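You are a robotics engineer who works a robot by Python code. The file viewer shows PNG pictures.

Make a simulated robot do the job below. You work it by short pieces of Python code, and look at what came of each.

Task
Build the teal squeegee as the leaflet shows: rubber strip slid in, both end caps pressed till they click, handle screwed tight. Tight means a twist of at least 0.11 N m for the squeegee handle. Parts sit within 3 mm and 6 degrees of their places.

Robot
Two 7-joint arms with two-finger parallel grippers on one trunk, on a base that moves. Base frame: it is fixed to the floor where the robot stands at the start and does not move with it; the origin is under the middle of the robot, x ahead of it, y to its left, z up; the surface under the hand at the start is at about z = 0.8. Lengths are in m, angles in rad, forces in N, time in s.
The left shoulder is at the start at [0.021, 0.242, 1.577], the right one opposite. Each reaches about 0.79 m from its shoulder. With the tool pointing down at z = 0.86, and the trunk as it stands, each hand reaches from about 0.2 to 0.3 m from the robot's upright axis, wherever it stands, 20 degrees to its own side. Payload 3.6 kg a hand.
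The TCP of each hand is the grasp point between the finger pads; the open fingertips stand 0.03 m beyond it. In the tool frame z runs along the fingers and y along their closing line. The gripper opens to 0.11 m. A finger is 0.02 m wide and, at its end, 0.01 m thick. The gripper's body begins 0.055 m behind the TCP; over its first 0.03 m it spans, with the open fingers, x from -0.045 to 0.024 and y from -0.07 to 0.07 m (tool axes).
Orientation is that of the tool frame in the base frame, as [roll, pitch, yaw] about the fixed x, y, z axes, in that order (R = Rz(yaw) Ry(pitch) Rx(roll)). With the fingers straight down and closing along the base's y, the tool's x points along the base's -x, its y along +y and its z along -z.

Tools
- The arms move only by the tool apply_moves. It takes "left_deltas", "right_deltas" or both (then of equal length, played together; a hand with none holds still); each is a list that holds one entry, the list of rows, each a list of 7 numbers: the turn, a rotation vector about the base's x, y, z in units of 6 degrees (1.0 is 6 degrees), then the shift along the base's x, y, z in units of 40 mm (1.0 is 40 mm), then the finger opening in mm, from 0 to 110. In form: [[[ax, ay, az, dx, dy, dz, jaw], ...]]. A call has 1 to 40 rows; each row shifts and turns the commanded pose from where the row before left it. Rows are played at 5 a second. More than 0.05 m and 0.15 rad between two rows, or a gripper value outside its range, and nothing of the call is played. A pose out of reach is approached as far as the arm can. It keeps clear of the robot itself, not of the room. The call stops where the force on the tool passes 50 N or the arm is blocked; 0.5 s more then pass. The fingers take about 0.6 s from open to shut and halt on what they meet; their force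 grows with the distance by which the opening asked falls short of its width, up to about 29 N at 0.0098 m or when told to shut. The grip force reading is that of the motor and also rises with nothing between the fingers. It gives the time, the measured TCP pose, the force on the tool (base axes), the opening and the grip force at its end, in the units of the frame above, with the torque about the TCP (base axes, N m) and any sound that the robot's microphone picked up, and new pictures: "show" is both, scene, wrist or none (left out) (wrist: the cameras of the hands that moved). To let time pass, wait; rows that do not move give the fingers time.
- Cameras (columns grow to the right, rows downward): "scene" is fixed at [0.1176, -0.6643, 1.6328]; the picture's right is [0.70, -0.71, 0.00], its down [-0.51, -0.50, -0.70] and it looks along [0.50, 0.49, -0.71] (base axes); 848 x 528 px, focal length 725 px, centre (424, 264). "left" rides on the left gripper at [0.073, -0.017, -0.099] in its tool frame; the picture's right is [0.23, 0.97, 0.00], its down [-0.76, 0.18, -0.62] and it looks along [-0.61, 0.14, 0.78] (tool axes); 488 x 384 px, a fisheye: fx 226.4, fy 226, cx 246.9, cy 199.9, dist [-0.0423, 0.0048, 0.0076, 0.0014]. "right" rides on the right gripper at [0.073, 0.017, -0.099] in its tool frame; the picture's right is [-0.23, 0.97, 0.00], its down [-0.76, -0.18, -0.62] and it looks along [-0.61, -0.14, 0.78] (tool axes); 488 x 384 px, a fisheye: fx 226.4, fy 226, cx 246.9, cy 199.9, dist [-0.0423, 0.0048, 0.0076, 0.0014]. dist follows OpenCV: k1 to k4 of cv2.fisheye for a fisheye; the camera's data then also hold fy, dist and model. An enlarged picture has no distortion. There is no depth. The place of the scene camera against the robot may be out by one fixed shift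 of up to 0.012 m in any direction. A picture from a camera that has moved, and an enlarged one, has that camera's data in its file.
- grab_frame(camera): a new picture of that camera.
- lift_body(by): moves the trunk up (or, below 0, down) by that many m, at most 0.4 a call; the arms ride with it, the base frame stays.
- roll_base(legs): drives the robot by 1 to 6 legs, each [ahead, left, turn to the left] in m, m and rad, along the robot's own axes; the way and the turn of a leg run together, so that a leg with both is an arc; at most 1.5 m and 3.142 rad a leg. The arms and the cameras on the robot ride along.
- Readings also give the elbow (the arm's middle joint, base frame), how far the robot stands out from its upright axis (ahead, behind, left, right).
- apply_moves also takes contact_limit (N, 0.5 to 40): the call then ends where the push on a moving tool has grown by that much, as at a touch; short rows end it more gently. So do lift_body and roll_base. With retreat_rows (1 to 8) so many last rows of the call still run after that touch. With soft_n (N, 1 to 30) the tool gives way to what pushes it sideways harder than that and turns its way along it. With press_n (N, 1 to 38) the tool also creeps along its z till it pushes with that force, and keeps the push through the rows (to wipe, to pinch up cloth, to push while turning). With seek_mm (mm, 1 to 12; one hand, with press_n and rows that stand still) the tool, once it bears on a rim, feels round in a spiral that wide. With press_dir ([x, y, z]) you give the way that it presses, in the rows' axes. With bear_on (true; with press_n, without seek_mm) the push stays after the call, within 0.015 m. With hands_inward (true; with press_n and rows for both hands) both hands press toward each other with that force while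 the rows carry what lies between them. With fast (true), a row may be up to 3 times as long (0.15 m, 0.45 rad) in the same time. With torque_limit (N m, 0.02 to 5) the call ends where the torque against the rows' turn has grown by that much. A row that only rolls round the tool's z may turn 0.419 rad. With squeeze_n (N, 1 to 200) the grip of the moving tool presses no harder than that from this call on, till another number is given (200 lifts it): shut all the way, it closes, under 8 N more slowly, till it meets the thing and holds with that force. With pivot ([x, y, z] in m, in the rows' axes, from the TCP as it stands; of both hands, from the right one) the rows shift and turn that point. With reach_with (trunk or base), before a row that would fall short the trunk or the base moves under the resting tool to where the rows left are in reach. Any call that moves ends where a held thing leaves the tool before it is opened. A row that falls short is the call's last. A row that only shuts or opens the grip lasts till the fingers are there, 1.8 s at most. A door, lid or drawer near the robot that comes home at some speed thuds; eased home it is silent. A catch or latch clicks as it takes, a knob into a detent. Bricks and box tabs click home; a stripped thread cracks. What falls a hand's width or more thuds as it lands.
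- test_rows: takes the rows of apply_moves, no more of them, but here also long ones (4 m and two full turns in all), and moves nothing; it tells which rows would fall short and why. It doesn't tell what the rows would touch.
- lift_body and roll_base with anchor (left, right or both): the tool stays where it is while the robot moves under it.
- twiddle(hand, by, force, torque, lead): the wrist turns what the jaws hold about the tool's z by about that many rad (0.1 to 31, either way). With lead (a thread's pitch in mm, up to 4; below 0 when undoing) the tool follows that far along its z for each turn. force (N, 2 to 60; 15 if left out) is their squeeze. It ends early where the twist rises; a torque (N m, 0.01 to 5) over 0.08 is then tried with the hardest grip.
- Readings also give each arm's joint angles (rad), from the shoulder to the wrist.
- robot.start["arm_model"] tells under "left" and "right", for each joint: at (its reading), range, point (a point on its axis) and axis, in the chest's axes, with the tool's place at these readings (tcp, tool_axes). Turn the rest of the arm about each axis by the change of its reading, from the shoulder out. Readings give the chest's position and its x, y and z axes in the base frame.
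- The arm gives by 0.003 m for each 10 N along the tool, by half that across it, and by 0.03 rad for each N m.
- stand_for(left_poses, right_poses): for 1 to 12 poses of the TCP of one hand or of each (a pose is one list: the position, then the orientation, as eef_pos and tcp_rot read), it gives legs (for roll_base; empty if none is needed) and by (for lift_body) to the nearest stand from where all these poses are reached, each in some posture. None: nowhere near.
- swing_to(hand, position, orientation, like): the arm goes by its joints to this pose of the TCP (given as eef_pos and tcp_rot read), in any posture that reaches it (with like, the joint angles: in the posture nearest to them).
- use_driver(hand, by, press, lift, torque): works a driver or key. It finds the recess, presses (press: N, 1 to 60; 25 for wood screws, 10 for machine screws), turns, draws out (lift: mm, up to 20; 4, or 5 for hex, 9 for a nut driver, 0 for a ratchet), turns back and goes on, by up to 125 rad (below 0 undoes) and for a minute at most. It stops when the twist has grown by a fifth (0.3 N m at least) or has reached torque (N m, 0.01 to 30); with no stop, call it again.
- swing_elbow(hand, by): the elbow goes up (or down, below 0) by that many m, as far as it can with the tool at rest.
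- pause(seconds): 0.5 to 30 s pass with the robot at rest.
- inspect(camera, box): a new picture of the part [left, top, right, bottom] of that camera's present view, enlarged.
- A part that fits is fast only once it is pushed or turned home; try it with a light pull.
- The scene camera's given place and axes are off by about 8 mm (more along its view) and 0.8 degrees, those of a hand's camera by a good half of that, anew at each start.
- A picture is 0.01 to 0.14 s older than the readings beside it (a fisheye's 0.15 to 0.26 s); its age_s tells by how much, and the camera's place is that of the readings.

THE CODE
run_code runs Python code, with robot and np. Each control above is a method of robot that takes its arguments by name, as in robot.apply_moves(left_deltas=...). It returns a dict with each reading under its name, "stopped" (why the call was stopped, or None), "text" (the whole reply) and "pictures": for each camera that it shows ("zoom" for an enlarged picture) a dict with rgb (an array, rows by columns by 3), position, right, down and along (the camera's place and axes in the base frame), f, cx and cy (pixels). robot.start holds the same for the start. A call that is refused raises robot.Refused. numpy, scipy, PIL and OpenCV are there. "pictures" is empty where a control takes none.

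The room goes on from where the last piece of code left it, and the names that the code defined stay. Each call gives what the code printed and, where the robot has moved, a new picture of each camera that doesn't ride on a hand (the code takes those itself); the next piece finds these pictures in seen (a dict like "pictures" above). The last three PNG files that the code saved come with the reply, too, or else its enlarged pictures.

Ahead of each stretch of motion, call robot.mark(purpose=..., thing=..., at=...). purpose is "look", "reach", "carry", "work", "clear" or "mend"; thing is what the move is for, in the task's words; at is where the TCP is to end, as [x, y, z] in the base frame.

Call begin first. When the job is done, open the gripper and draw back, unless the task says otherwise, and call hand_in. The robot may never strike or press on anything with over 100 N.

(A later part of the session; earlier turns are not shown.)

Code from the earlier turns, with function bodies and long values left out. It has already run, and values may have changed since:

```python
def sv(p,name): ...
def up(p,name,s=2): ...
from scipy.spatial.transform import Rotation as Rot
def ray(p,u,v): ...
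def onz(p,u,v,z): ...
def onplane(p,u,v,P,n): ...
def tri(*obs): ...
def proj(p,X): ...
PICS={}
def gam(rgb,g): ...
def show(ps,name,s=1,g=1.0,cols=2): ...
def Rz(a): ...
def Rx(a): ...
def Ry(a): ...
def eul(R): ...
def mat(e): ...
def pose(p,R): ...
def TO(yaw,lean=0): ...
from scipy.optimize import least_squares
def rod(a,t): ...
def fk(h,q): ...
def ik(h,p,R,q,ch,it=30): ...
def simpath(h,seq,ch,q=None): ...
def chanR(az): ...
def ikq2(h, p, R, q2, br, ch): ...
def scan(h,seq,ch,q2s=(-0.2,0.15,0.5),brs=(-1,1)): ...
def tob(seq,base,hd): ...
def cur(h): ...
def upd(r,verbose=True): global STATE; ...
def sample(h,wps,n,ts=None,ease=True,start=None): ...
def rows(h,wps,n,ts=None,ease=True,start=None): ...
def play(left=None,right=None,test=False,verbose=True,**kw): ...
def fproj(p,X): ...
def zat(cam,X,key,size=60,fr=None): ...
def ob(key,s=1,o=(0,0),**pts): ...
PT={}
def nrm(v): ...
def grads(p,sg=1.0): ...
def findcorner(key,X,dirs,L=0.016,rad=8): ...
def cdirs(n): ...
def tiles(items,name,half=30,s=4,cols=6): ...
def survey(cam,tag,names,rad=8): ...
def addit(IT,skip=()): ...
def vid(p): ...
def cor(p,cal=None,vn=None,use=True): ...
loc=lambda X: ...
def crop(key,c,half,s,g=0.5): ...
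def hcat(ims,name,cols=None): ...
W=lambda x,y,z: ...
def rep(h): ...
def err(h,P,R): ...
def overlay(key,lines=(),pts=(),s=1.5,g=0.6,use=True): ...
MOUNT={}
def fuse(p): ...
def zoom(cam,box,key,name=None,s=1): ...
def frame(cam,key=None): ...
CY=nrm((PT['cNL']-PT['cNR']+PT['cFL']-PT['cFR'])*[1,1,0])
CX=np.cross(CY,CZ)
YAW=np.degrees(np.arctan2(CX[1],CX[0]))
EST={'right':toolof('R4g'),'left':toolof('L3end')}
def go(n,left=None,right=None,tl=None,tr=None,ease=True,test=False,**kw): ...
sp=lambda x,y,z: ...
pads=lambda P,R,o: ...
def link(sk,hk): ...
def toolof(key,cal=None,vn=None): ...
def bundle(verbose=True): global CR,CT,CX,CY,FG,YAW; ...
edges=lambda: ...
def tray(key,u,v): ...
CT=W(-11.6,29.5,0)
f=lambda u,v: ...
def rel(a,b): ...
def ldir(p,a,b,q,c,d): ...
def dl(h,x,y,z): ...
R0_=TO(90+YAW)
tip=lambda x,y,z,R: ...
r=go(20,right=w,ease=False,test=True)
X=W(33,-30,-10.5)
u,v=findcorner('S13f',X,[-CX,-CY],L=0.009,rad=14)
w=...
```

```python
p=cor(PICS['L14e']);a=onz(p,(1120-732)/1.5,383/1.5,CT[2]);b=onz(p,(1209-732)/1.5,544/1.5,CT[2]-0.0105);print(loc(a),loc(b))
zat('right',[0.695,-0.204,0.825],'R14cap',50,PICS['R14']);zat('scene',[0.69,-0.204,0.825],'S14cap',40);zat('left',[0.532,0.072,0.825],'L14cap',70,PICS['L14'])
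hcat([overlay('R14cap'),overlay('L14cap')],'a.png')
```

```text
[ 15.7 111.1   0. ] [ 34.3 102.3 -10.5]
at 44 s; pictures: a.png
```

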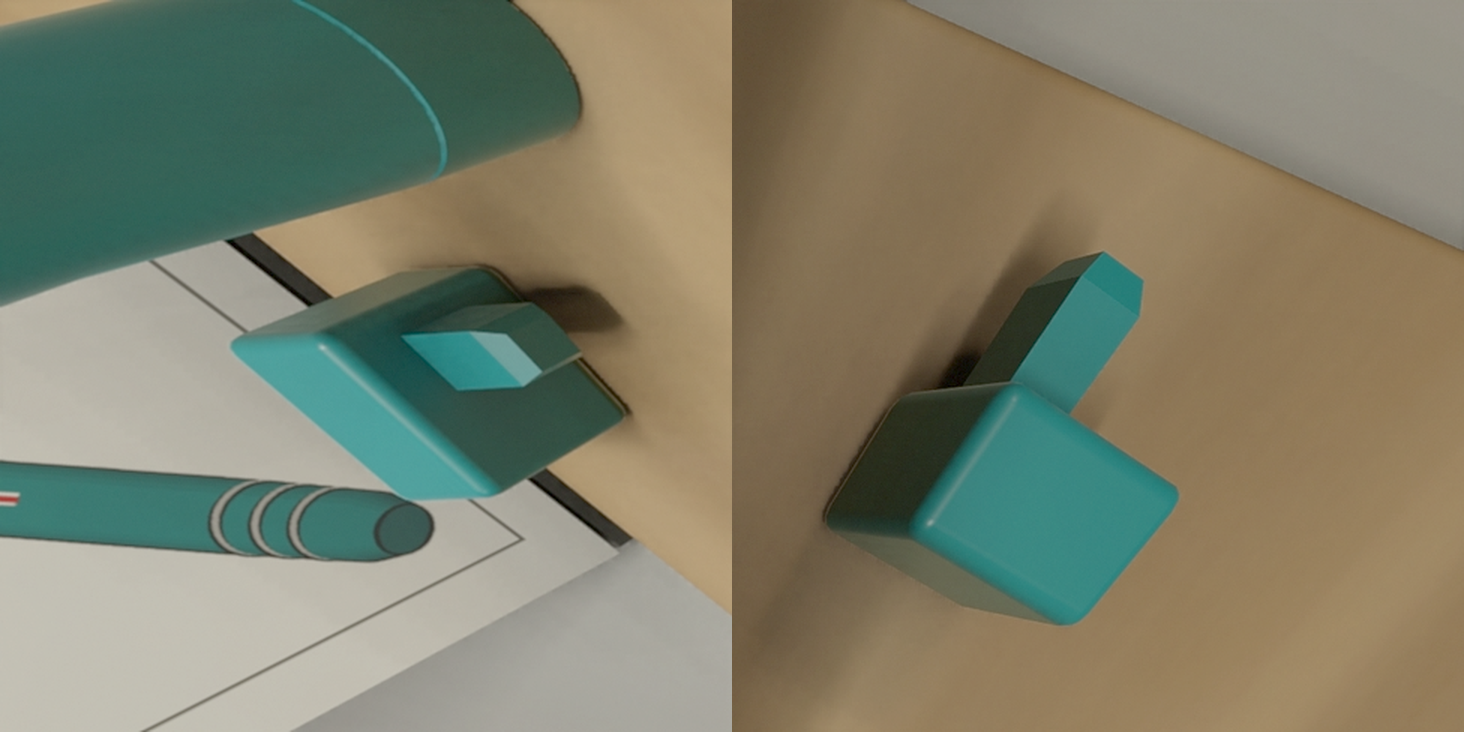

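```python
p=cor(PICS['R14e']);h=lambda u,v:((u-732)/1.5,(v-732)/1.5)
print('tail',loc(onz(p,*h(888,1097),CT[2]-0.0105)),'cNR top',loc(onz(p,*h(1427,1162),CT[2])),'bottom',loc(onz(p,*h(1402,1008),CT[2]-0.022)))
print(loc(PICS['R14']['tcp']))
zat('right',W(28,-113,-10),'R14t',40,PICS['R14']);zat('left',W(22,0,-10),'L14m',130,PICS['L14'])
hcat([overlay('R14t',g=0.4),overlay('L14m',g=0.5)],'a.png')
```

```text
tail [  33.4 -114.2  -10.5] cNR top [ -11.  -105.4    0. ] bottom [ -11.1 -105.2  -22. ]
[   4.8 -121.5   13.6]
at 44 s; pictures: a.png
```

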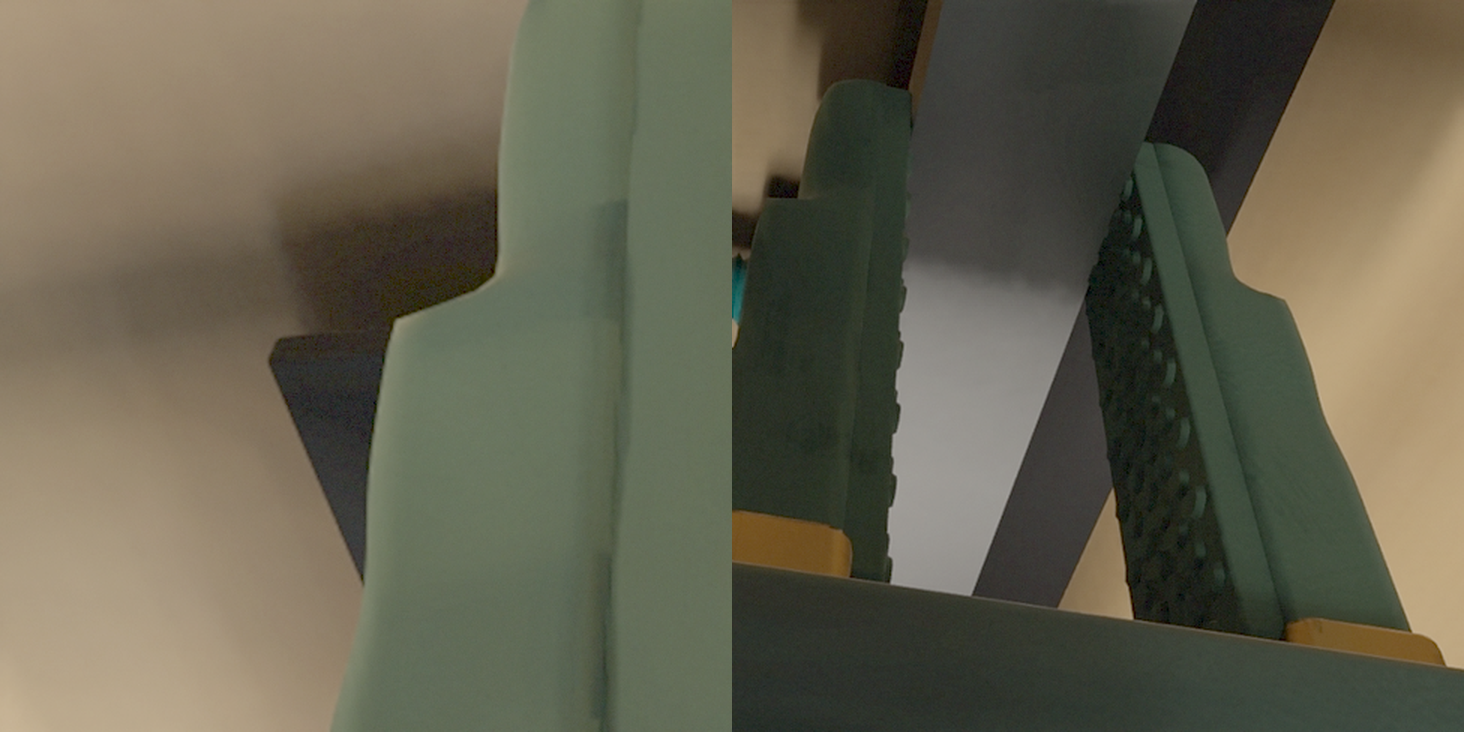

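```python
go(4,right=[(dl('right',0,6.5,0),R0_,0)],ease=False,contact_limit=6);rep('left')
frame('right','R15');frame('left','L15');zat('left',W(12,105,-5),'L15e',80,PICS['L15']);zat('right',W(15,-112,-8),'R15e',90,PICS['R15'])
hcat([overlay('L15e'),overlay('R15e')],'a.png',2)
```

```text
right loc [   4.9 -117.7   13.6] pos [ 0.5043 -0.1707  0.8475] rot [-3.136, -0.009, -1.464] F [-0.3, -0.4, -0.6] T [-0.01, 0.01, 0.01] open 0.0 g 22.5 q [0.686, 0.588, -1.222, 1.892, 1.377, -1.915, 0.202] elb [0.3945, -0.4376, 1.0596] stop stopped in row 4 (right hand): the force on the tool changed by as much as was asked; the commanded pose now lies on the row's line, as far along as the tool got
right err mm [-0.1 -2.2  0.6] mrad [-8.3 -6.5 -4.9]
['clock: 46.0', "right joints allow a turn about the tool's z of: [3.316, -3.142]", "stopped in row 4 (right hand): the force on the tool changed by as much as was asked; the commanded pose now lies on the row's line, as far along as the tool got"]
left loc [ 2.2 29.  20.7] pos [ 0.4852 -0.0252  0.8546] rot [-3.138, 0.008, 1.681] F [0.3, 1.5, 0.5] T [-0.13, -0.03, -0.02] open 0.0252 g 28.7 q [0.939, 0.25, -1.527, 1.686, 1.456, -1.829, 0.454] elb [0.3985, 0.249, 1.0775] stop stopped in row 4 (right hand): the force on the tool changed by as much as was asked; the commanded pose now lies on the row's line, as far along as the tool got
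at 46 s; pictures: scene, a.png
```

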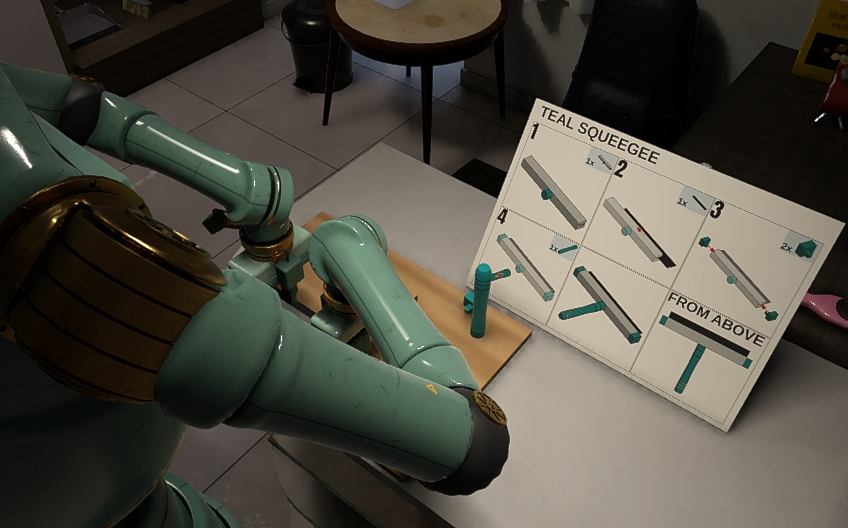

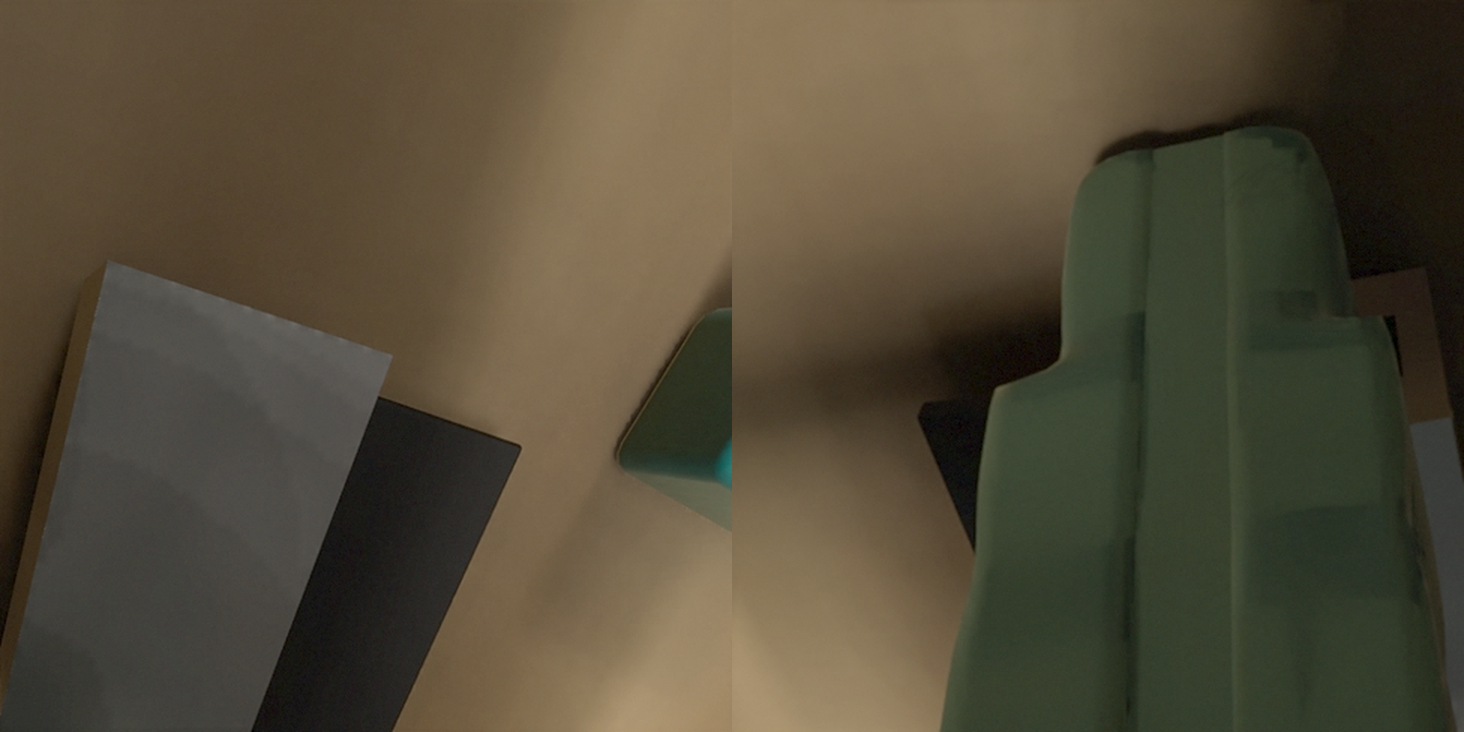

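```python
p=cor(PICS['L15e']);a=onz(p,393/1.5,355/1.5,CT[2]);b=onz(p,521/1.5,448/1.5,CT[2]-0.012);print('strip lead',loc(a),loc(b))
# cap frame: y along the peg, origin at the middle of the mating face, peg at x=-5.25 mm
def capv(n,w,L,c,d):
    y={'r':0,'s':L-c,'t':L}[n[0]];hw=w/2-(d if n[0]=='t' else 0)
    return np.array([-5.25+(hw if n[2]=='f' else -hw),y,hw if n[1]=='t' else -hw])/1000
C1O=[('L3cap',1.5,732,dict(rtn=(1056,333),rtf=(1139,360),stn=(1100,249),stf=(1182,275),ttn=(1120,221),ttf=(1178,240),tbn=(1117,195),tbf=(1170,213),rbn=(1044,294))),
('L6cap',1.5,0,dict(ttn=(351,212),ttf=(384,238),stn=(333,233),stf=(383,269)))]
C2O=[('R14cap',1.5,0,dict(rtn=(401,336),rtf=(458,390),stn=(468,332),stf=(523,387),ttn=(503,334),ttf=(541,374),tbf=(579,349))),
('R0h',2,0,dict(rtn=(534,398),rtf=(590,391),stn=(533,347),stf=(590,340),ttn=(539,329),ttf=(578,323)))]
def capres(O,x,sh):
    r=[]
    for k,s,o,d in O:
        p=cor(PICS[k])
        for n,(u,v) in d.items():
            X=np.array([x[0],x[1],CT[2]-0.011])+Rz(x[2])@capv(n,*sh);r+=list((fproj(p,X)-[(u-o)/s,v/s])/p['f']*np.linalg.norm(X-p['position'])*1000)
    return np.array(r)
s=least_squares(lambda x:capres(C1O,x[:3],x[3:]),[0.532,0.077,-3,8.4,14,3,1.2],x_scale=[.001,.001,1,1,1,1,1]);print('cap1',s.x,np.abs(s.fun).max());CAP1=s.x[:3];SH=s.x[3:]
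for O in(C2O[:1],C2O[1:]):
    s=least_squares(lambda x:capres(O,x,SH),[0.69,-0.204,87],x_scale=[.001,.001,1]);print('cap2',s.x,np.abs(s.fun).max())
CAP2=s.x
def caplines(P,R,T=13):
    V=lambda x,y,z:P+R@np.array([x,y,z])/1000
    L=[[V(-13,y,-11),V(13,y,-11),V(13,y,11),V(-13,y,11),V(-13,y,-11)] for y in(0,-T)]+[[V(x,0,z),V(x,-T,z)] for x in(-13,13) for z in(-11,11)]
    L+=[[P+R@capv(a+b,*SH) for a in 'rst'] for b in('tn','tf','bn','bf')]+[[P+R@capv('t'+b,*SH) for b in('tn','tf','bf','bn','tn')]]
    return L
cp=lambda c:(np.array([c[0],c[1],CT[2]-0.011]),Rz(c[2]))
hcat([overlay('L3cap',caplines(*cp(CAP1)),s=1),overlay('L6cap',caplines(*cp(CAP1)),s=1),overlay('Z4',caplines(*cp(CAP1)),s=2).crop((150,280,638,768)),overlay('R0h',caplines(*cp(CAP2)),s=2).crop((350,150,838,638)),overlay('R14cap',caplines(*cp(CAP2)),s=1),overlay('S14cap',caplines(*cp(CAP2)),s=1).crop((180,20,668,508))],'a.png',3)
```

```text
strip lead [ 14.9 112.9   0. ] [ 34.4 110.4 -12. ]
cap1 [ 0.5338  0.0761 -0.7181  7.9994 11.0955  2.5677  1.3538] 0.56955280572535
cap2 [ 0.6884 -0.2032 86.2006] 1.0454401643242734
cap2 [ 0.6891 -0.207  86.357 ] 0.5423005540584469
at 46 s; pictures: a.png
```

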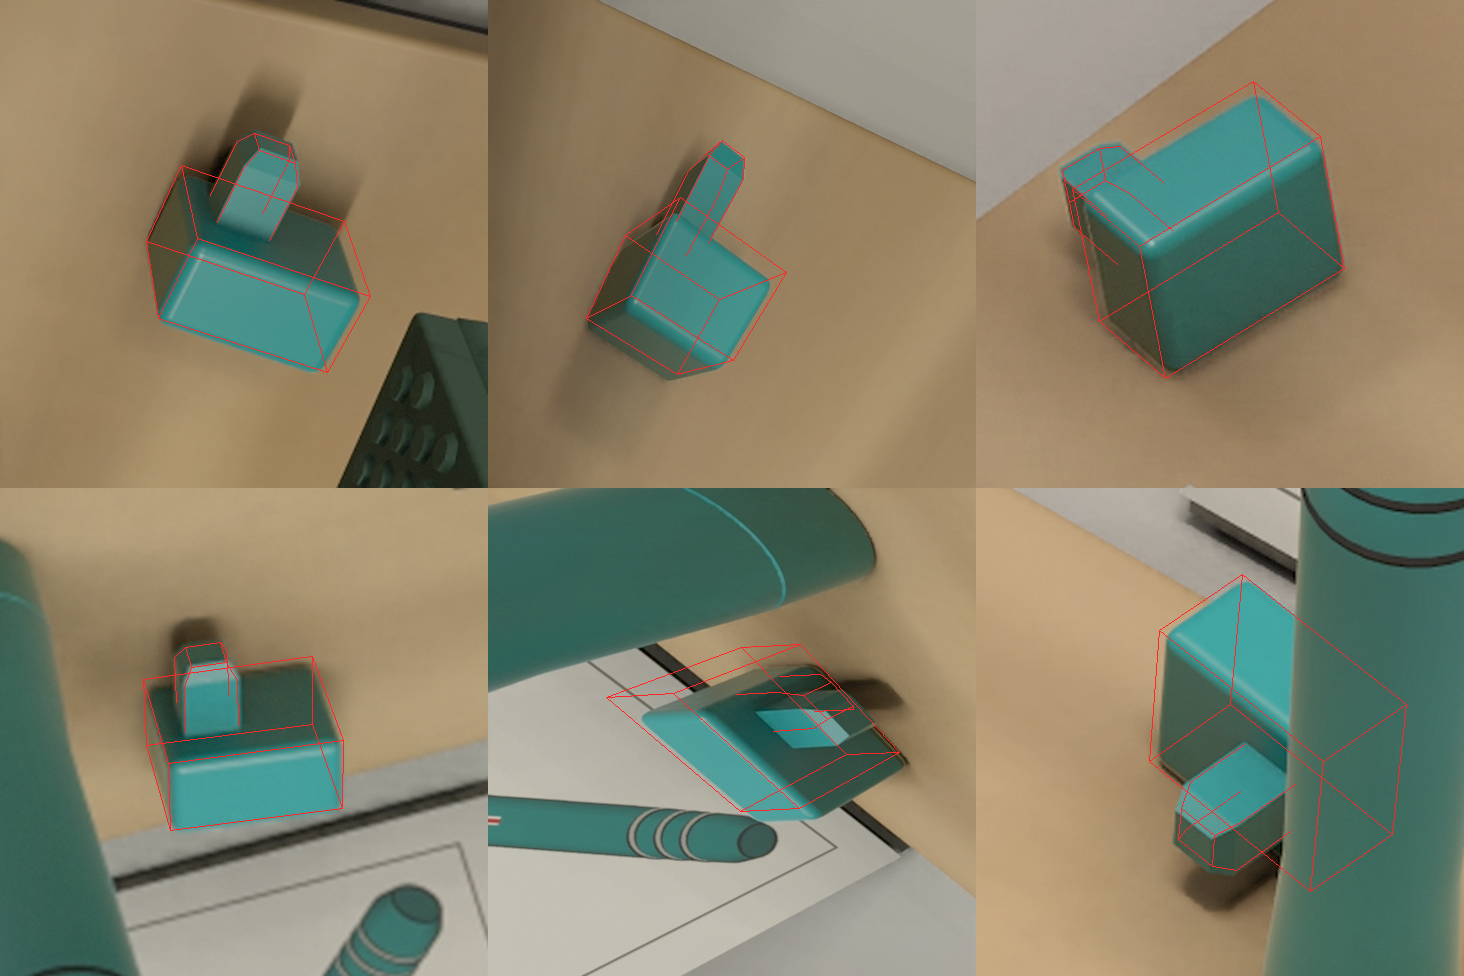

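```python
s=cor(PICS['Z3']);r=cor(PICS['R0h']);l=cor(PICS['L0h'])
A=tri((s,548,168),(r,808/2,506/2));B=tri((s,737,113),(r,607/2,797/2));Cc=tri((r,136/2,871/2),(l,554/2,595/2));print(A,B,Cc)
sc=cor(PICS['S0']);bl=onz(sc,467,286,0.803);br=onz(sc,727,431,0.803);n=nrm(br-bl);tl=onplane(sc,537,98,bl,n);print(bl,br,tl,np.degrees(np.arctan2(np.linalg.norm((tl-bl)[:2]),(tl-bl)[2])))
LN=nrm(np.cross(br-bl,tl-bl));LN*=np.sign(LN[2]);print(LN,[round(float((X[0]-bl)@LN),4) for X in(A,B,Cc)]);LP=A[0]
def cambox(h,P,R,a=(0.0125,0.0125),d=(-0.025,0.0)):
    t,M=MOUNT[h];V=lambda x,y,z:P+R@(t+M@[x,y,z])
    return [[V(-a[0],-a[1],z),V(a[0],-a[1],z),V(a[0],a[1],z),V(-a[0],a[1],z),V(-a[0],-a[1],z)] for z in d]+[[V(x,y,d[0]),V(x,y,d[1])] for x in(-a[0],a[0]) for y in(-a[1],a[1])]
overlay('Sg',cambox('right',*toolof('R0h')),s=1.5).save('a.png');overlay('Sl',cambox('left',*toolof('L0h')),s=1.5).save('b.png')
```

```text
(array([ 0.732 , -0.1736,  0.8121]), [0.1, 0.1]) (array([ 0.7564, -0.214 ,  0.8453]), [0.5, 0.5]) (array([ 0.762 , -0.2902,  0.8396]), [0.0, 0.0])
[ 0.7303 -0.1672  0.803 ] [ 0.779  -0.5818  0.803 ] [ 0.8738 -0.1503  1.0689] 28.512119014027686
[-0.8727 -0.1024  0.4773] [0.0035, 0.0022, 0.0024]
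at 46 s; pictures: a.png, b.png
```

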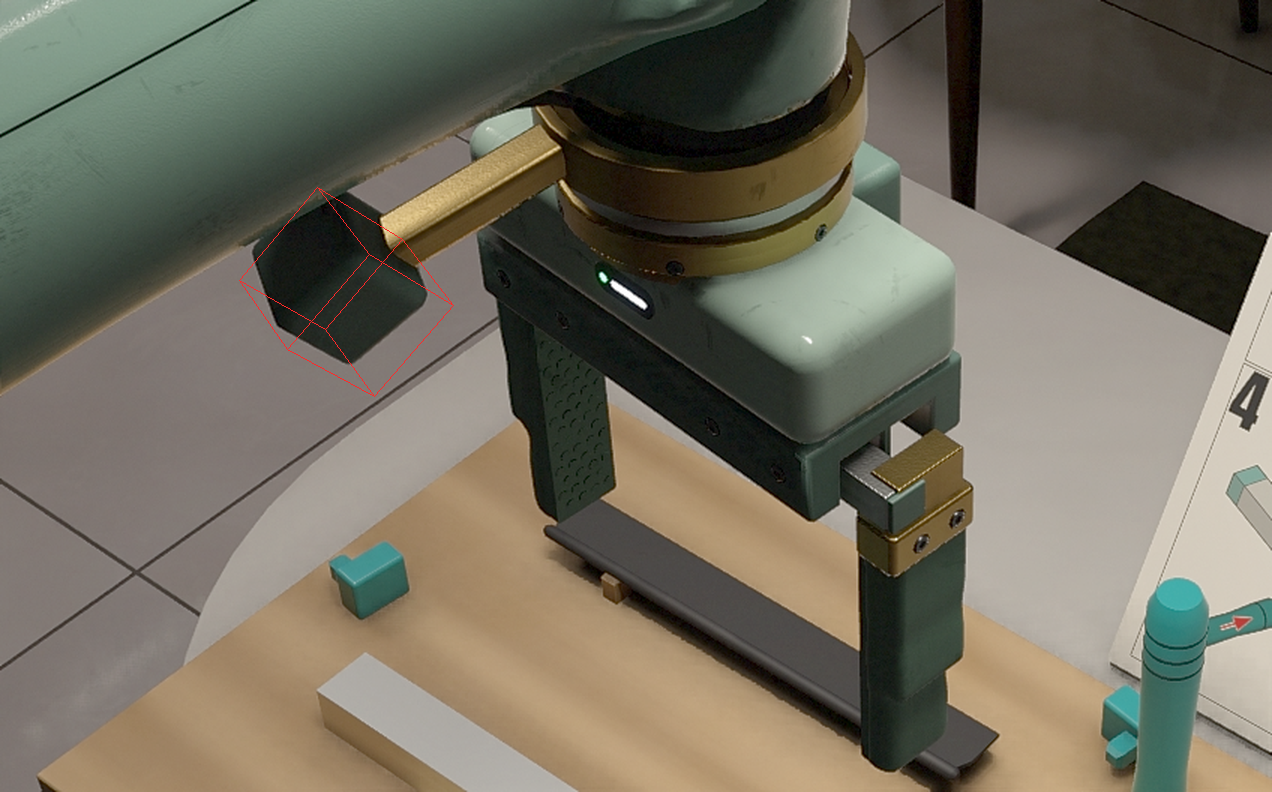

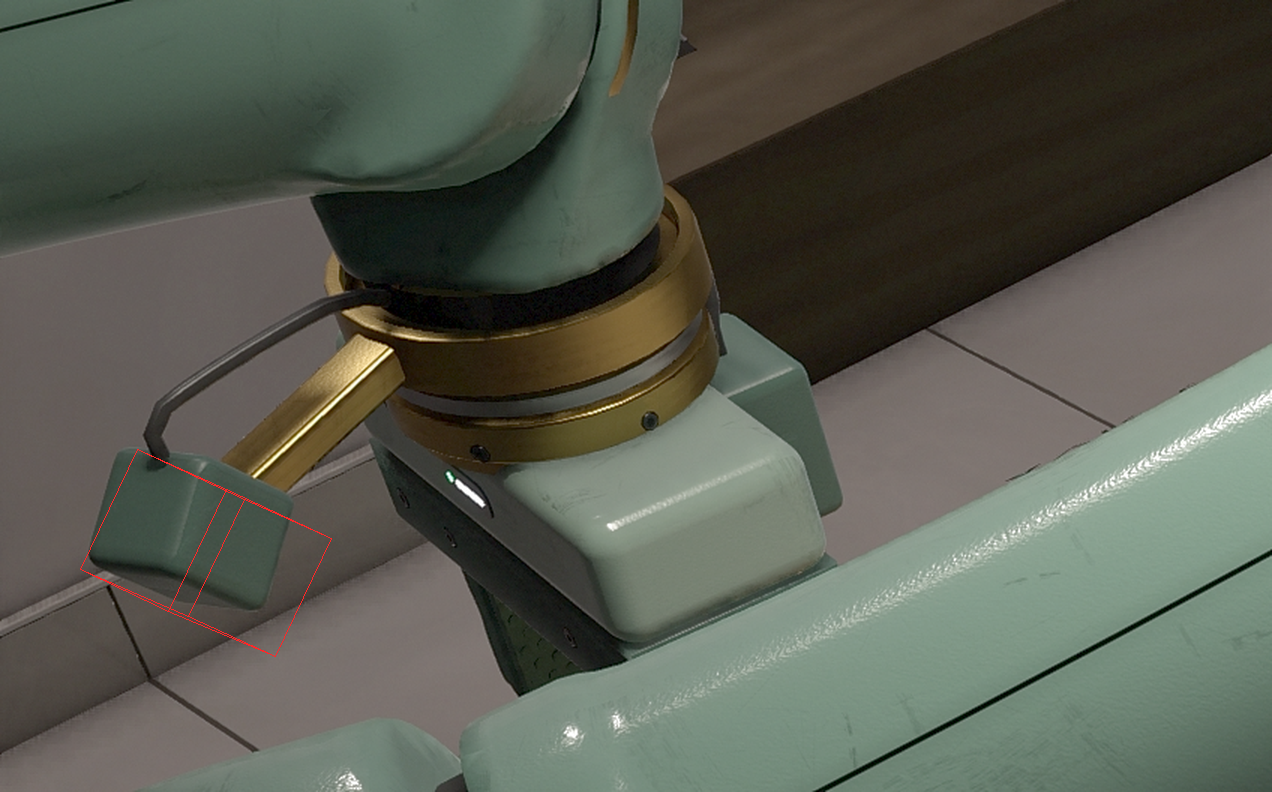

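```python
def boxpts(x,y,z,n=9):
    g=np.meshgrid(*[np.linspace(a[0],a[1],max(2,int(abs(a[1]-a[0])/0.003)+1)) for a in(x,y,z)]);return np.c_[g[0].ravel(),g[1].ravel(),g[2].ravel()]
def handpts(h,o):
    t,M=MOUNT[h];th=np.linspace(0,6.283,60)
    d=dict(rail=boxpts((-.024,.024),(-.062,.062),(-.10,-.055)),bump=boxpts((-.046,-.024),(-.021,.021),(-.10,-.055)),cam=t+boxpts((-.0125,.0125),(-.0125,.0125),(-.025,-.004))@M.T,
      ring=np.concatenate([np.c_[.038*np.cos(th),.038*np.sin(th),np.full(60,z)] for z in np.linspace(-.10,-.23,10)]),
      fing=np.concatenate([boxpts((-.0105,.0105),(s*o/2,s*(o/2+.011)),(0.005,.0303)) for s in(-1,1)]+[boxpts((-.0135,.0135),(s*o/2,s*(o/2+.017)),(-.055,.005)) for s in(-1,1)]))
    return d
HP=PT['hT'].copy();print(HP)
def clear(h,P,R,o):
    out={}
    for k,v in handpts(h,o).items():
        X=P+v@R.T;dh=np.hypot(np.maximum(0,np.linalg.norm(X[:,:2]-HP[:2],axis=1)-0.012),np.maximum(0,X[:,2]-HP[2])).min()
        out[k]=(round(float(dh*1000)),round(float(((X-LP)@LN).min()*1000)),round(float(X[:,2].min()-CT[2]+0.022)*1000))
    return out
def capgrip(c,lean,back=11.8,zt=-6.5):
    P,R=cp(c);T=TO(90+c[2],-lean);return P+R@np.array([0,-back,zt])/1000-0.030*T[:,2],T
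for lean in(0,2,4,6,8):
    print(lean,clear('right',*capgrip(CAP2,lean),0.038))
print('zt-2',clear('right',*capgrip(CAP2,3,11.5,-3),0.038))
```

```text
[ 0.6651 -0.2451  0.9475]
0 {'rail': (0, 43, 90), 'bump': (7, 91, 90), 'cam': (86, 15, 129), 'ring': (2, 61, 135), 'fing': (8, 19, 4)}
2 {'rail': (0, 40, 89), 'bump': (7, 89, 90), 'cam': (90, 9, 126), 'ring': (5, 57, 133), 'fing': (9, 19, 4)}
4 {'rail': (3, 37, 88), 'bump': (7, 86, 91), 'cam': (95, 3, 122), 'ring': (8, 52, 132), 'fing': (10, 19, 3)}
6 {'rail': (6, 34, 87), 'bump': (7, 84, 92), 'cam': (99, -3, 119), 'ring': (12, 48, 130), 'fing': (11, 18, 3)}
8 {'rail': (9, 31, 85), 'bump': (7, 82, 92), 'cam': (104, -9, 115), 'ring': (15, 43, 128), 'fing': (12, 18, 3)}
zt-2 {'rail': (2, 40, 92), 'bump': (7, 89, 94), 'cam': (92, 8, 128), 'ring': (7, 57, 136), 'fing': (9, 21, 7)}
at 46 s; pictures: none, as the robot has not moved
```

```python
def capgrip2(c,lean,back=11.8,zt=-6.5):
    P,R=cp(c);T=TO(c[2]-90,lean);return P+R@np.array([0,-back,zt])/1000-0.030*T[:,2],T
for lean in(8,10,12):print(lean,clear('right',*capgrip2(CAP2,lean),0.038))
EST['right']=(tip(5,-120.5,-16.6,R0_),Rot.from_matrix(np.array([R0_,cur('right')[1]])).mean().as_matrix())
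G2,T2=capgrip2(CAP2,10)
e_=W(1,-125,0);I2,TI2=capgrip2([e_[0],e_[1],YAW],10)
w1=[(dl('right',3,-10,12),R0_,3),(np.array([0.60,-0.165,0.935]),TO(48,5),25),(G2+[0.004,0.022,0.072],TO(2,9),38),(G2+[0.004,0,0.045],T2,38)]
w2=[(G2,T2,38),(G2+[0.004,0.01,0.05],T2,10),(G2+[-0.03,0.04,0.07],TO(-15,10),10),(I2+[0.02,0,0.04],TO(YAW-84,10),10),(I2,TI2,10),(I2+CY*0.02,TI2,10)]
go(40,right=w1+w2,test=True)
def pathclear(h,w,n,ts=None,start=None):
    P,R,J=sample(h,w,n,ts,True,start or EST[h])
    print([min(v[0] for v in clear(h,P[i],R[i].as_matrix(),max(J[i],25)/1000).values()) for i in range(n+1)])
pathclear('right',w1,22)
```

```text
8 {'rail': (9, 31, 85), 'bump': (59, 17, 82), 'cam': (38, 136, 139), 'ring': (15, 43, 128), 'fing': (12, 18, 3)}
10 {'rail': (12, 28, 84), 'bump': (62, 14, 80), 'cam': (37, 132, 141), 'ring': (19, 38, 126), 'fing': (13, 18, 2)}
12 {'rail': (16, 25, 83), 'bump': (65, 10, 78), 'cam': (37, 128, 143), 'ring': (23, 34, 124), 'fing': (13, 18, 2)}
right_deltas max step 0.0396085020816694 0.0957436776010729
every row is in reach
[99, 94, 88, 81, 73, 66, 61, 59, 57, 56, 55, 52, 48, 42, 34, 29, 27, 29, 31, 30, 24, 18, 17]
at 46 s; pictures: scene
```

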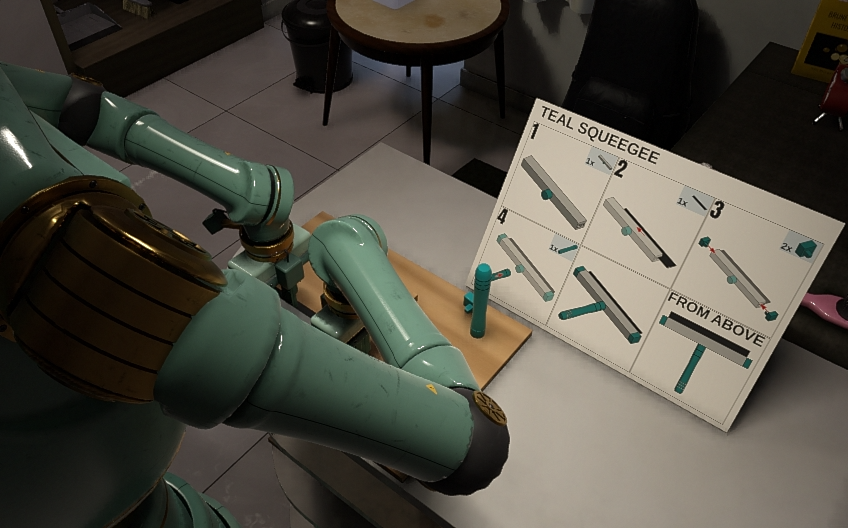

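```python
robot.mark(purpose='reach',thing='first end cap',at=list(map(float,G2)))
go(21,right=w1)
frame('right','R16');zat('right',cp(CAP2)[0],'R16cap',60,PICS['R16']);zat('scene',W(10,-108,-8),'S16e',44)
hcat([overlay('R16'),overlay('R16cap',caplines(*cp(CAP2),13.7))],'a.png')
```

```text
right loc [ 205.7 -174.5   57.7] pos [ 0.7102 -0.2047  0.8916] rot [3.137, -0.174, 3.079] F [-0.6, 0.0, 0.3] T [-0.03, -0.05, 0.0] open 0.0385 g 0.1 q [1.11, 0.29, -1.115, 0.843, 1.724, -1.908, 1.246] elb [0.491, -0.3386, 1.136] stop None
right err mm [0.1 3.4 0.7] mrad [ 4.5 -0.8  0.2]
['clock: 50.7', "right joints allow a turn about the tool's z of: [1.745, -4.189]"]
at 51 s; pictures: scene, a.png
```

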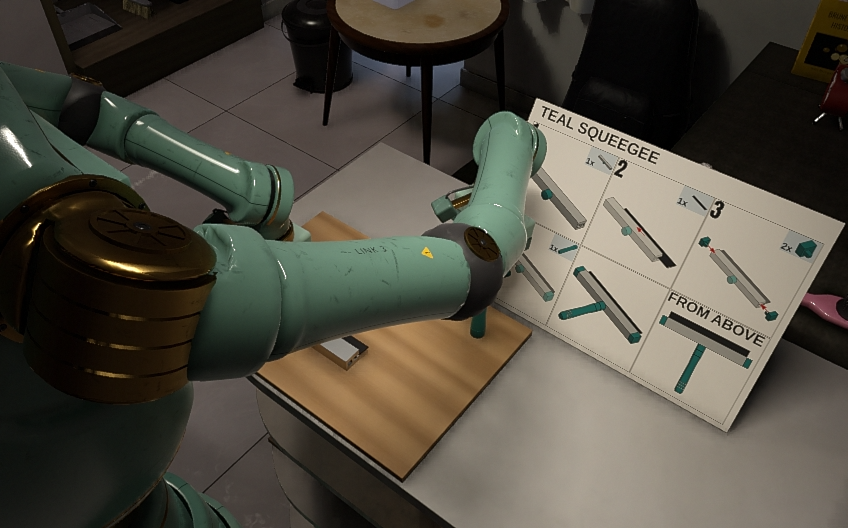

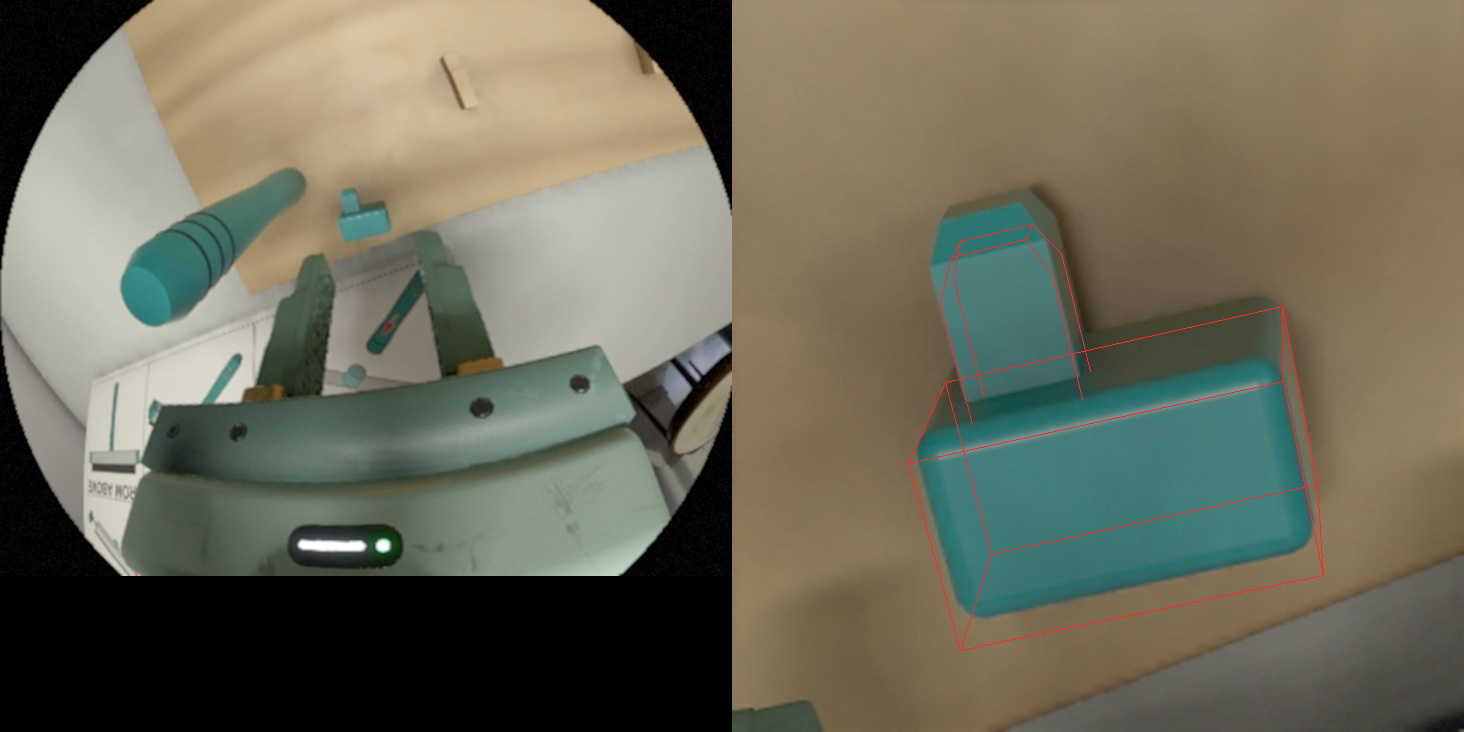

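```python
O=[('R16cap',1.5,732,dict(rtn=(965,402),rtf=(1078,377),stn=(930,266),stf=(1046,240),ttn=(942,219),ttf=(1022,202),tbf=(1028,186),tbn=(948,203)))]
s=least_squares(lambda x:capres(O,x[:3],x[3:]),np.r_[CAP2,SH],x_scale=[.001,.001,1,1,1,1,1]);print(s.x,np.abs(s.fun).max())
C2v=s.x[:3].copy();C2v[2]=(C2v[2]+CAP2[2])/2;SH=(SH+s.x[3:])/2
EST['right']=toolof('R16')
G2,T2=capgrip2(C2v,9.7,12,-5.5)
pathclear('right',[(G2,T2,38)],6)
go(7,right=[(G2+[0.001,0,0.02],T2,38),(G2,T2,38)],tr=[0.55,1])
frame('right','R17');zat('right',cp(C2v)[0]+[0.004,0,0.006],'R17cap',90,PICS['R17'])
hcat([overlay('R17'),overlay('R17cap',caplines(*cp(C2v),13.7))],'a.png');overlay('S16e',s=1.2).save('b.png')
```

```text
[ 0.6875 -0.207  85.7755  8.1478 12.0527  2.617   1.2379] 0.12666286882825048
[15, 15, 14, 13, 12, 11, 10]
right loc [ 201.8 -177.5   10.8] pos [ 0.7066 -0.2082  0.8447] rot [-3.138, -0.169, 3.077] F [0.4, 1.3, -0.4] T [-0.01, 0.04, 0.0] open 0.0385 g 0.0 q [1.065, 0.229, -1.121, 0.691, 1.616, -1.758, 1.1] elb [0.4849, -0.323, 1.1213] stop None
right err mm [ 2.1 -0.1 -2.3] mrad [-3.6 -0.1  4.7]
['clock: 52.5', "right joints allow a turn about the tool's z of: [1.92, -4.014]"]
at 52 s; pictures: scene, a.png, b.png
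```

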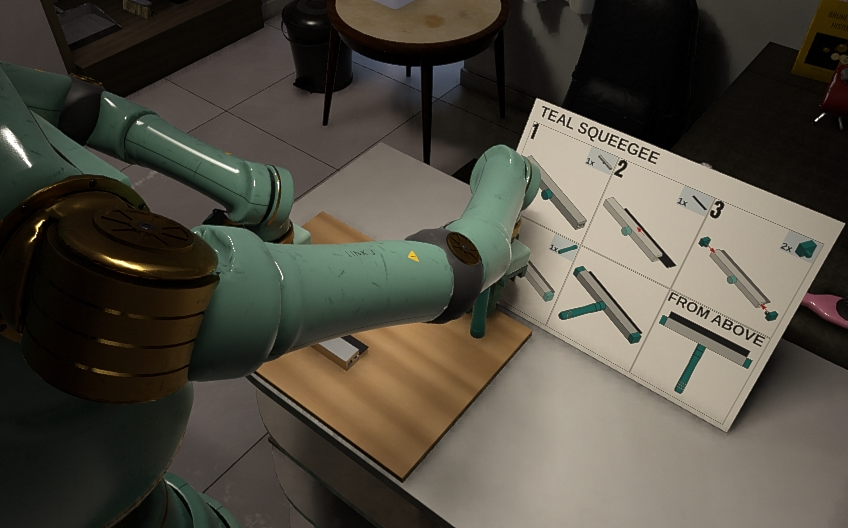

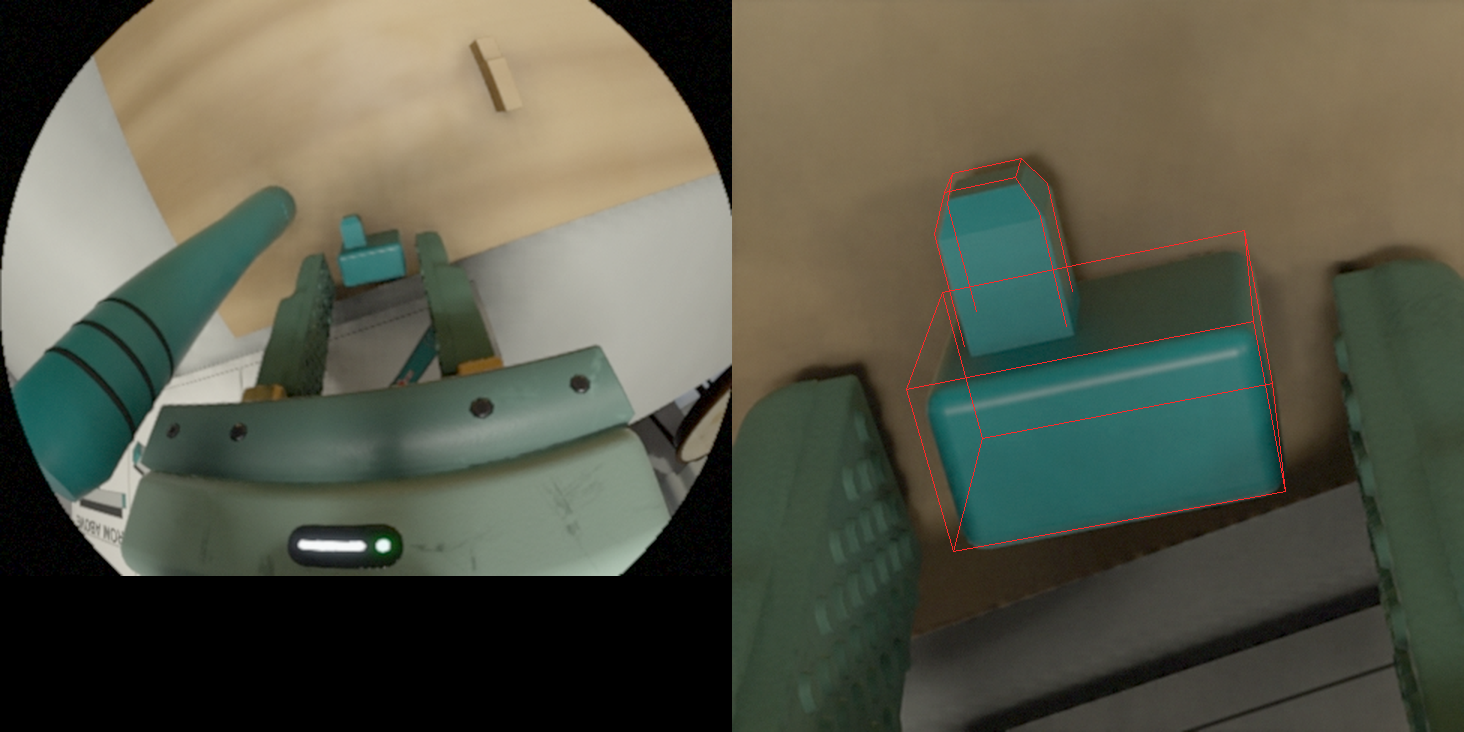

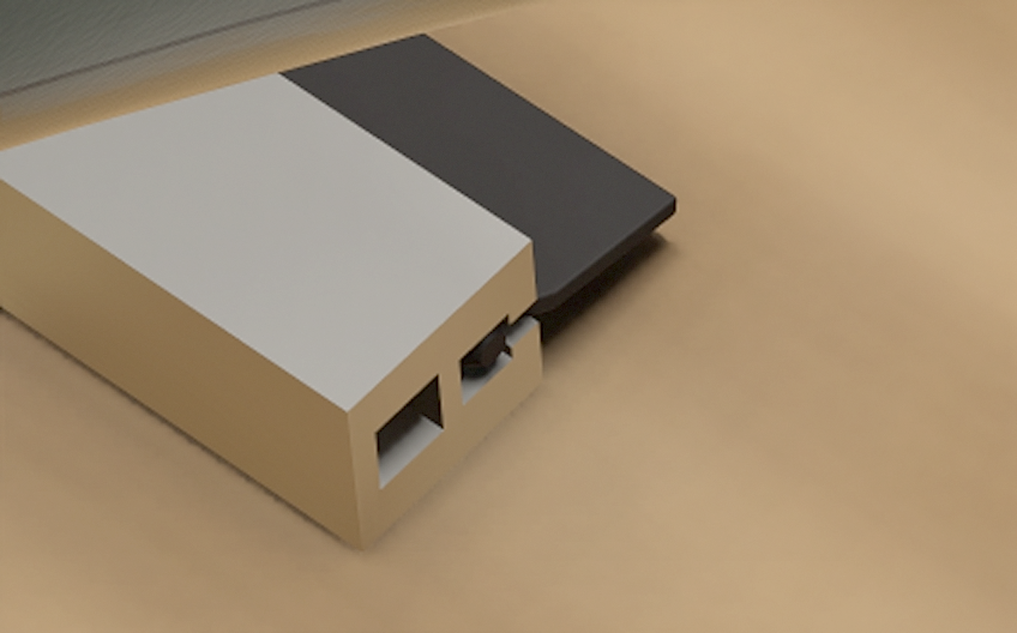

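```python
O=[('R17cap',1.5,732,dict(rtn=(973,356),rtf=(1073,334),stn=(938,241),stf=(1041,218),ttn=(948,198),ttf=(1019,183),tbf=(1025,163),tbn=(955,178)))]
s=least_squares(lambda x:capres(O,x[:3],x[3:]),np.r_[CAP2,SH],x_scale=[.001,.001,1,1,1,1,1]);print(s.x,np.abs(s.fun).max())
P,R=toolof('R17');Pc,Rc=cp(s.x);print('tip in cap frame',Rc.T@(P+0.03*R[:,2]-Pc)*1000)
go(3,right=[(G2,T2,30),(G2,T2,10),(G2,T2,10)],tr=[1/3,2/3,1],ease=False)
frame('right','R18');zat('right',cp(C2v)[0]+[0.004,0,0.006],'R18cap',80,PICS['R18'])
overlay('R18cap',s=2).save('a.png')
p=cor(PICS['S16e']);print(loc(onz(p,347/1.2,412/1.2,CT[2])),loc(onz(p,532/1.2,240/1.2,CT[2])),loc(onz(p,676/1.2,198/1.2,CT[2]-0.0115)))
```

```text
[ 0.6882 -0.2067 87.0792  7.9927 11.9629  2.6362  1.2293] 0.08923513937010136
tip in cap frame [ -1.3048 -12.8141  -7.5324]
right loc [ 201.9 -177.1   11.1] pos [ 0.7067 -0.2077  0.845 ] rot [-3.136, -0.17, 3.069] F [-0.2, 0.0, 0.7] T [-0.02, 0.01, -0.01] open 0.025 g 29.2 q [1.065, 0.227, -1.119, 0.688, 1.618, -1.759, 1.108] elb [0.4854, -0.3247, 1.1234] stop None
right err mm [ 2.2  0.4 -2. ] mrad [-5.4  1.1 -3. ]
['clock: 53.4', "right joints allow a turn about the tool's z of: [1.92, -4.014]"]
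[ -11.4 -108.     0. ] [  14.7 -108.     0. ] [  33.6 -109.1  -11.5]
at 53 s; pictures: scene, a.png
```

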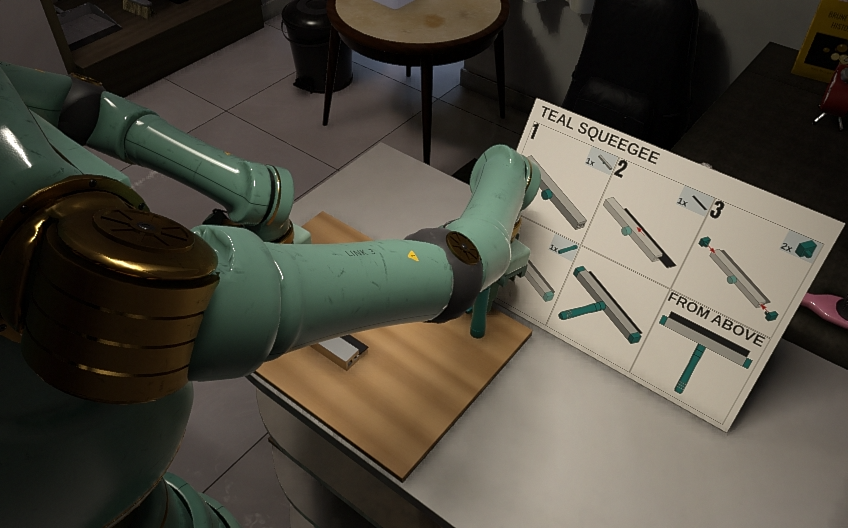

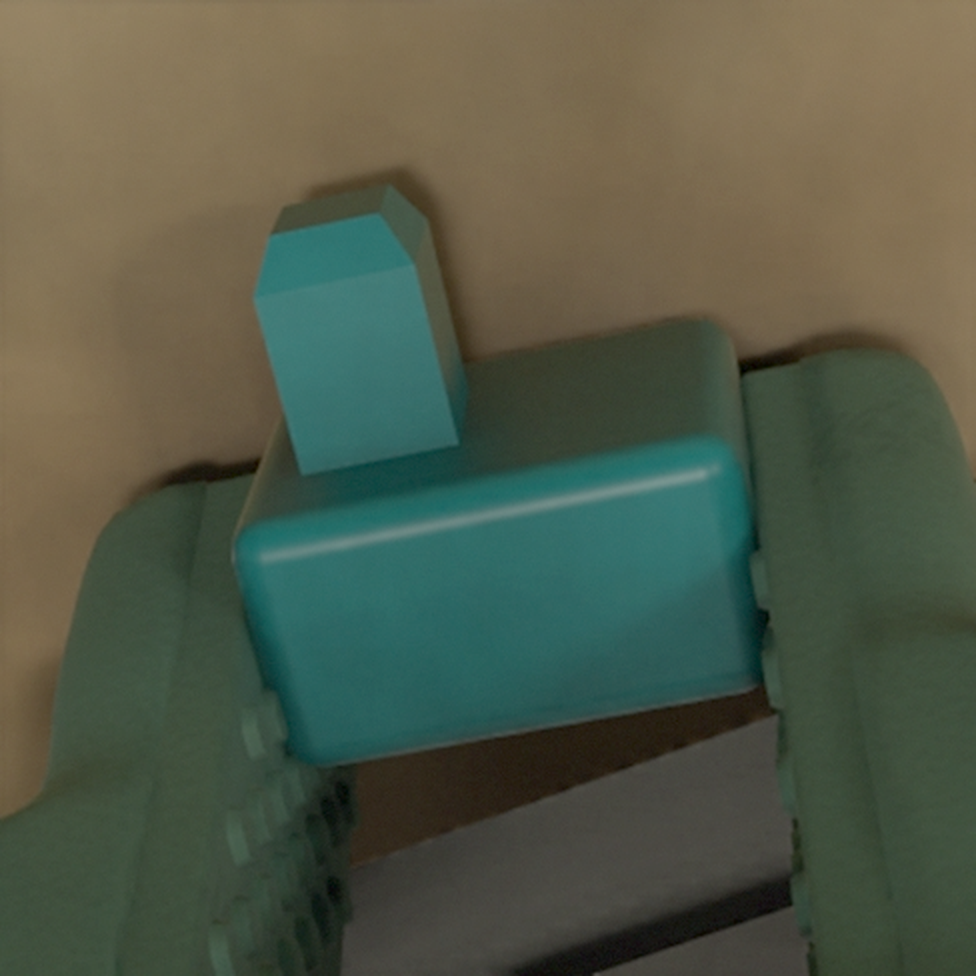

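```python
CT=W(1.65,2,0);SH=np.array([8.0,12.0,2.6,1.23])
O=[('R18cap',2,0,dict(rtn=(302,475),rtf=(458,445),stn=(254,299),stf=(415,265),ttn=(271,236),ttf=(381,212),tbf=(389,183),tbn=(283,205)))]
s=least_squares(lambda x:capres(O,x,SH),CAP2,x_scale=[.001,.001,1]);print(s.x,np.abs(s.fun).max())
P,R=toolof('R18');Pc,Rc=cp(s.x);CAPT=(R.T@(Pc-P),R.T@Rc);print(Rc.T@(P+0.03*R[:,2]-Pc)*1000,Rot.from_matrix(Rc.T@R@TO(-90,9.7).T).as_rotvec())
EST['right']=((P+G2)/2,Rot.from_matrix(np.array([R,T2])).mean().as_matrix())
TI2=TO(YAW-90,9.7);I2=W(0,-129,-8.5)-TI2@CAPT[0]
w2=[(G2+[0.004,0.006,0.035],T2,10),(G2+[-0.006,0.028,0.068],TO(-9,9.7),10),(np.array([0.60,-0.175,0.915]),TO(-48,9.7),10),(I2+[0.012,-0.004,0.025],TO(YAW-85,9.7),10),(I2,TI2,10)]
pathclear('right',w2,22);r=go(22,right=w2,test=True)
if 'every row is in reach' in r['text']:
    robot.mark(purpose='carry',thing='first end cap',at=list(map(float,I2)))
    go(22,right=w2)
    frame('right','R19');zat('right',W(0,-118,-5),'R19e',100,PICS['R19']);zat('scene',W(0,-116,-8),'S19e',44)
    P,R=toolof('R19')
    hcat([overlay('R19'),overlay('R19e',caplines(P+R@CAPT[0],R@CAPT[1])+edges(),s=2)],'a.png');overlay('S19e',s=1).save('b.png')
```

```text
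[ 0.6884 -0.2065 85.317 ] 0.15843117371529222
[  0.1046 -12.3904  -6.9981] [0.0016 0.0049 0.0103]
[11, 12, 14, 12, 24, 23, 21, 18, 18, 18, 17, 18, 26, 33, 38, 42, 52, 54, 57, 65, 74, 81, 84]
right_deltas max step 0.02980530395805704 0.07906231451921635
every row is in reach
right loc [   0.6 -146.9   14.3] pos [ 0.5047 -0.198   0.8482] rot [-3.138, -0.167, 1.684] F [-0.3, -0.3, -0.2] T [-0.02, -0.03, 0.02] open 0.025 g 28.5 q [0.316, 0.576, -0.726, 1.946, 1.34, -1.937, 3.007] elb [0.319, -0.444, 1.0195] stop None
right err mm [ 0.7 -0.4  0.2] mrad [-2.7  3.3  2.1]
['clock: 58.2', "right joints allow a turn about the tool's z of: [0.0, -6.109]"]
at 58 s; pictures: scene, a.png, b.png
```

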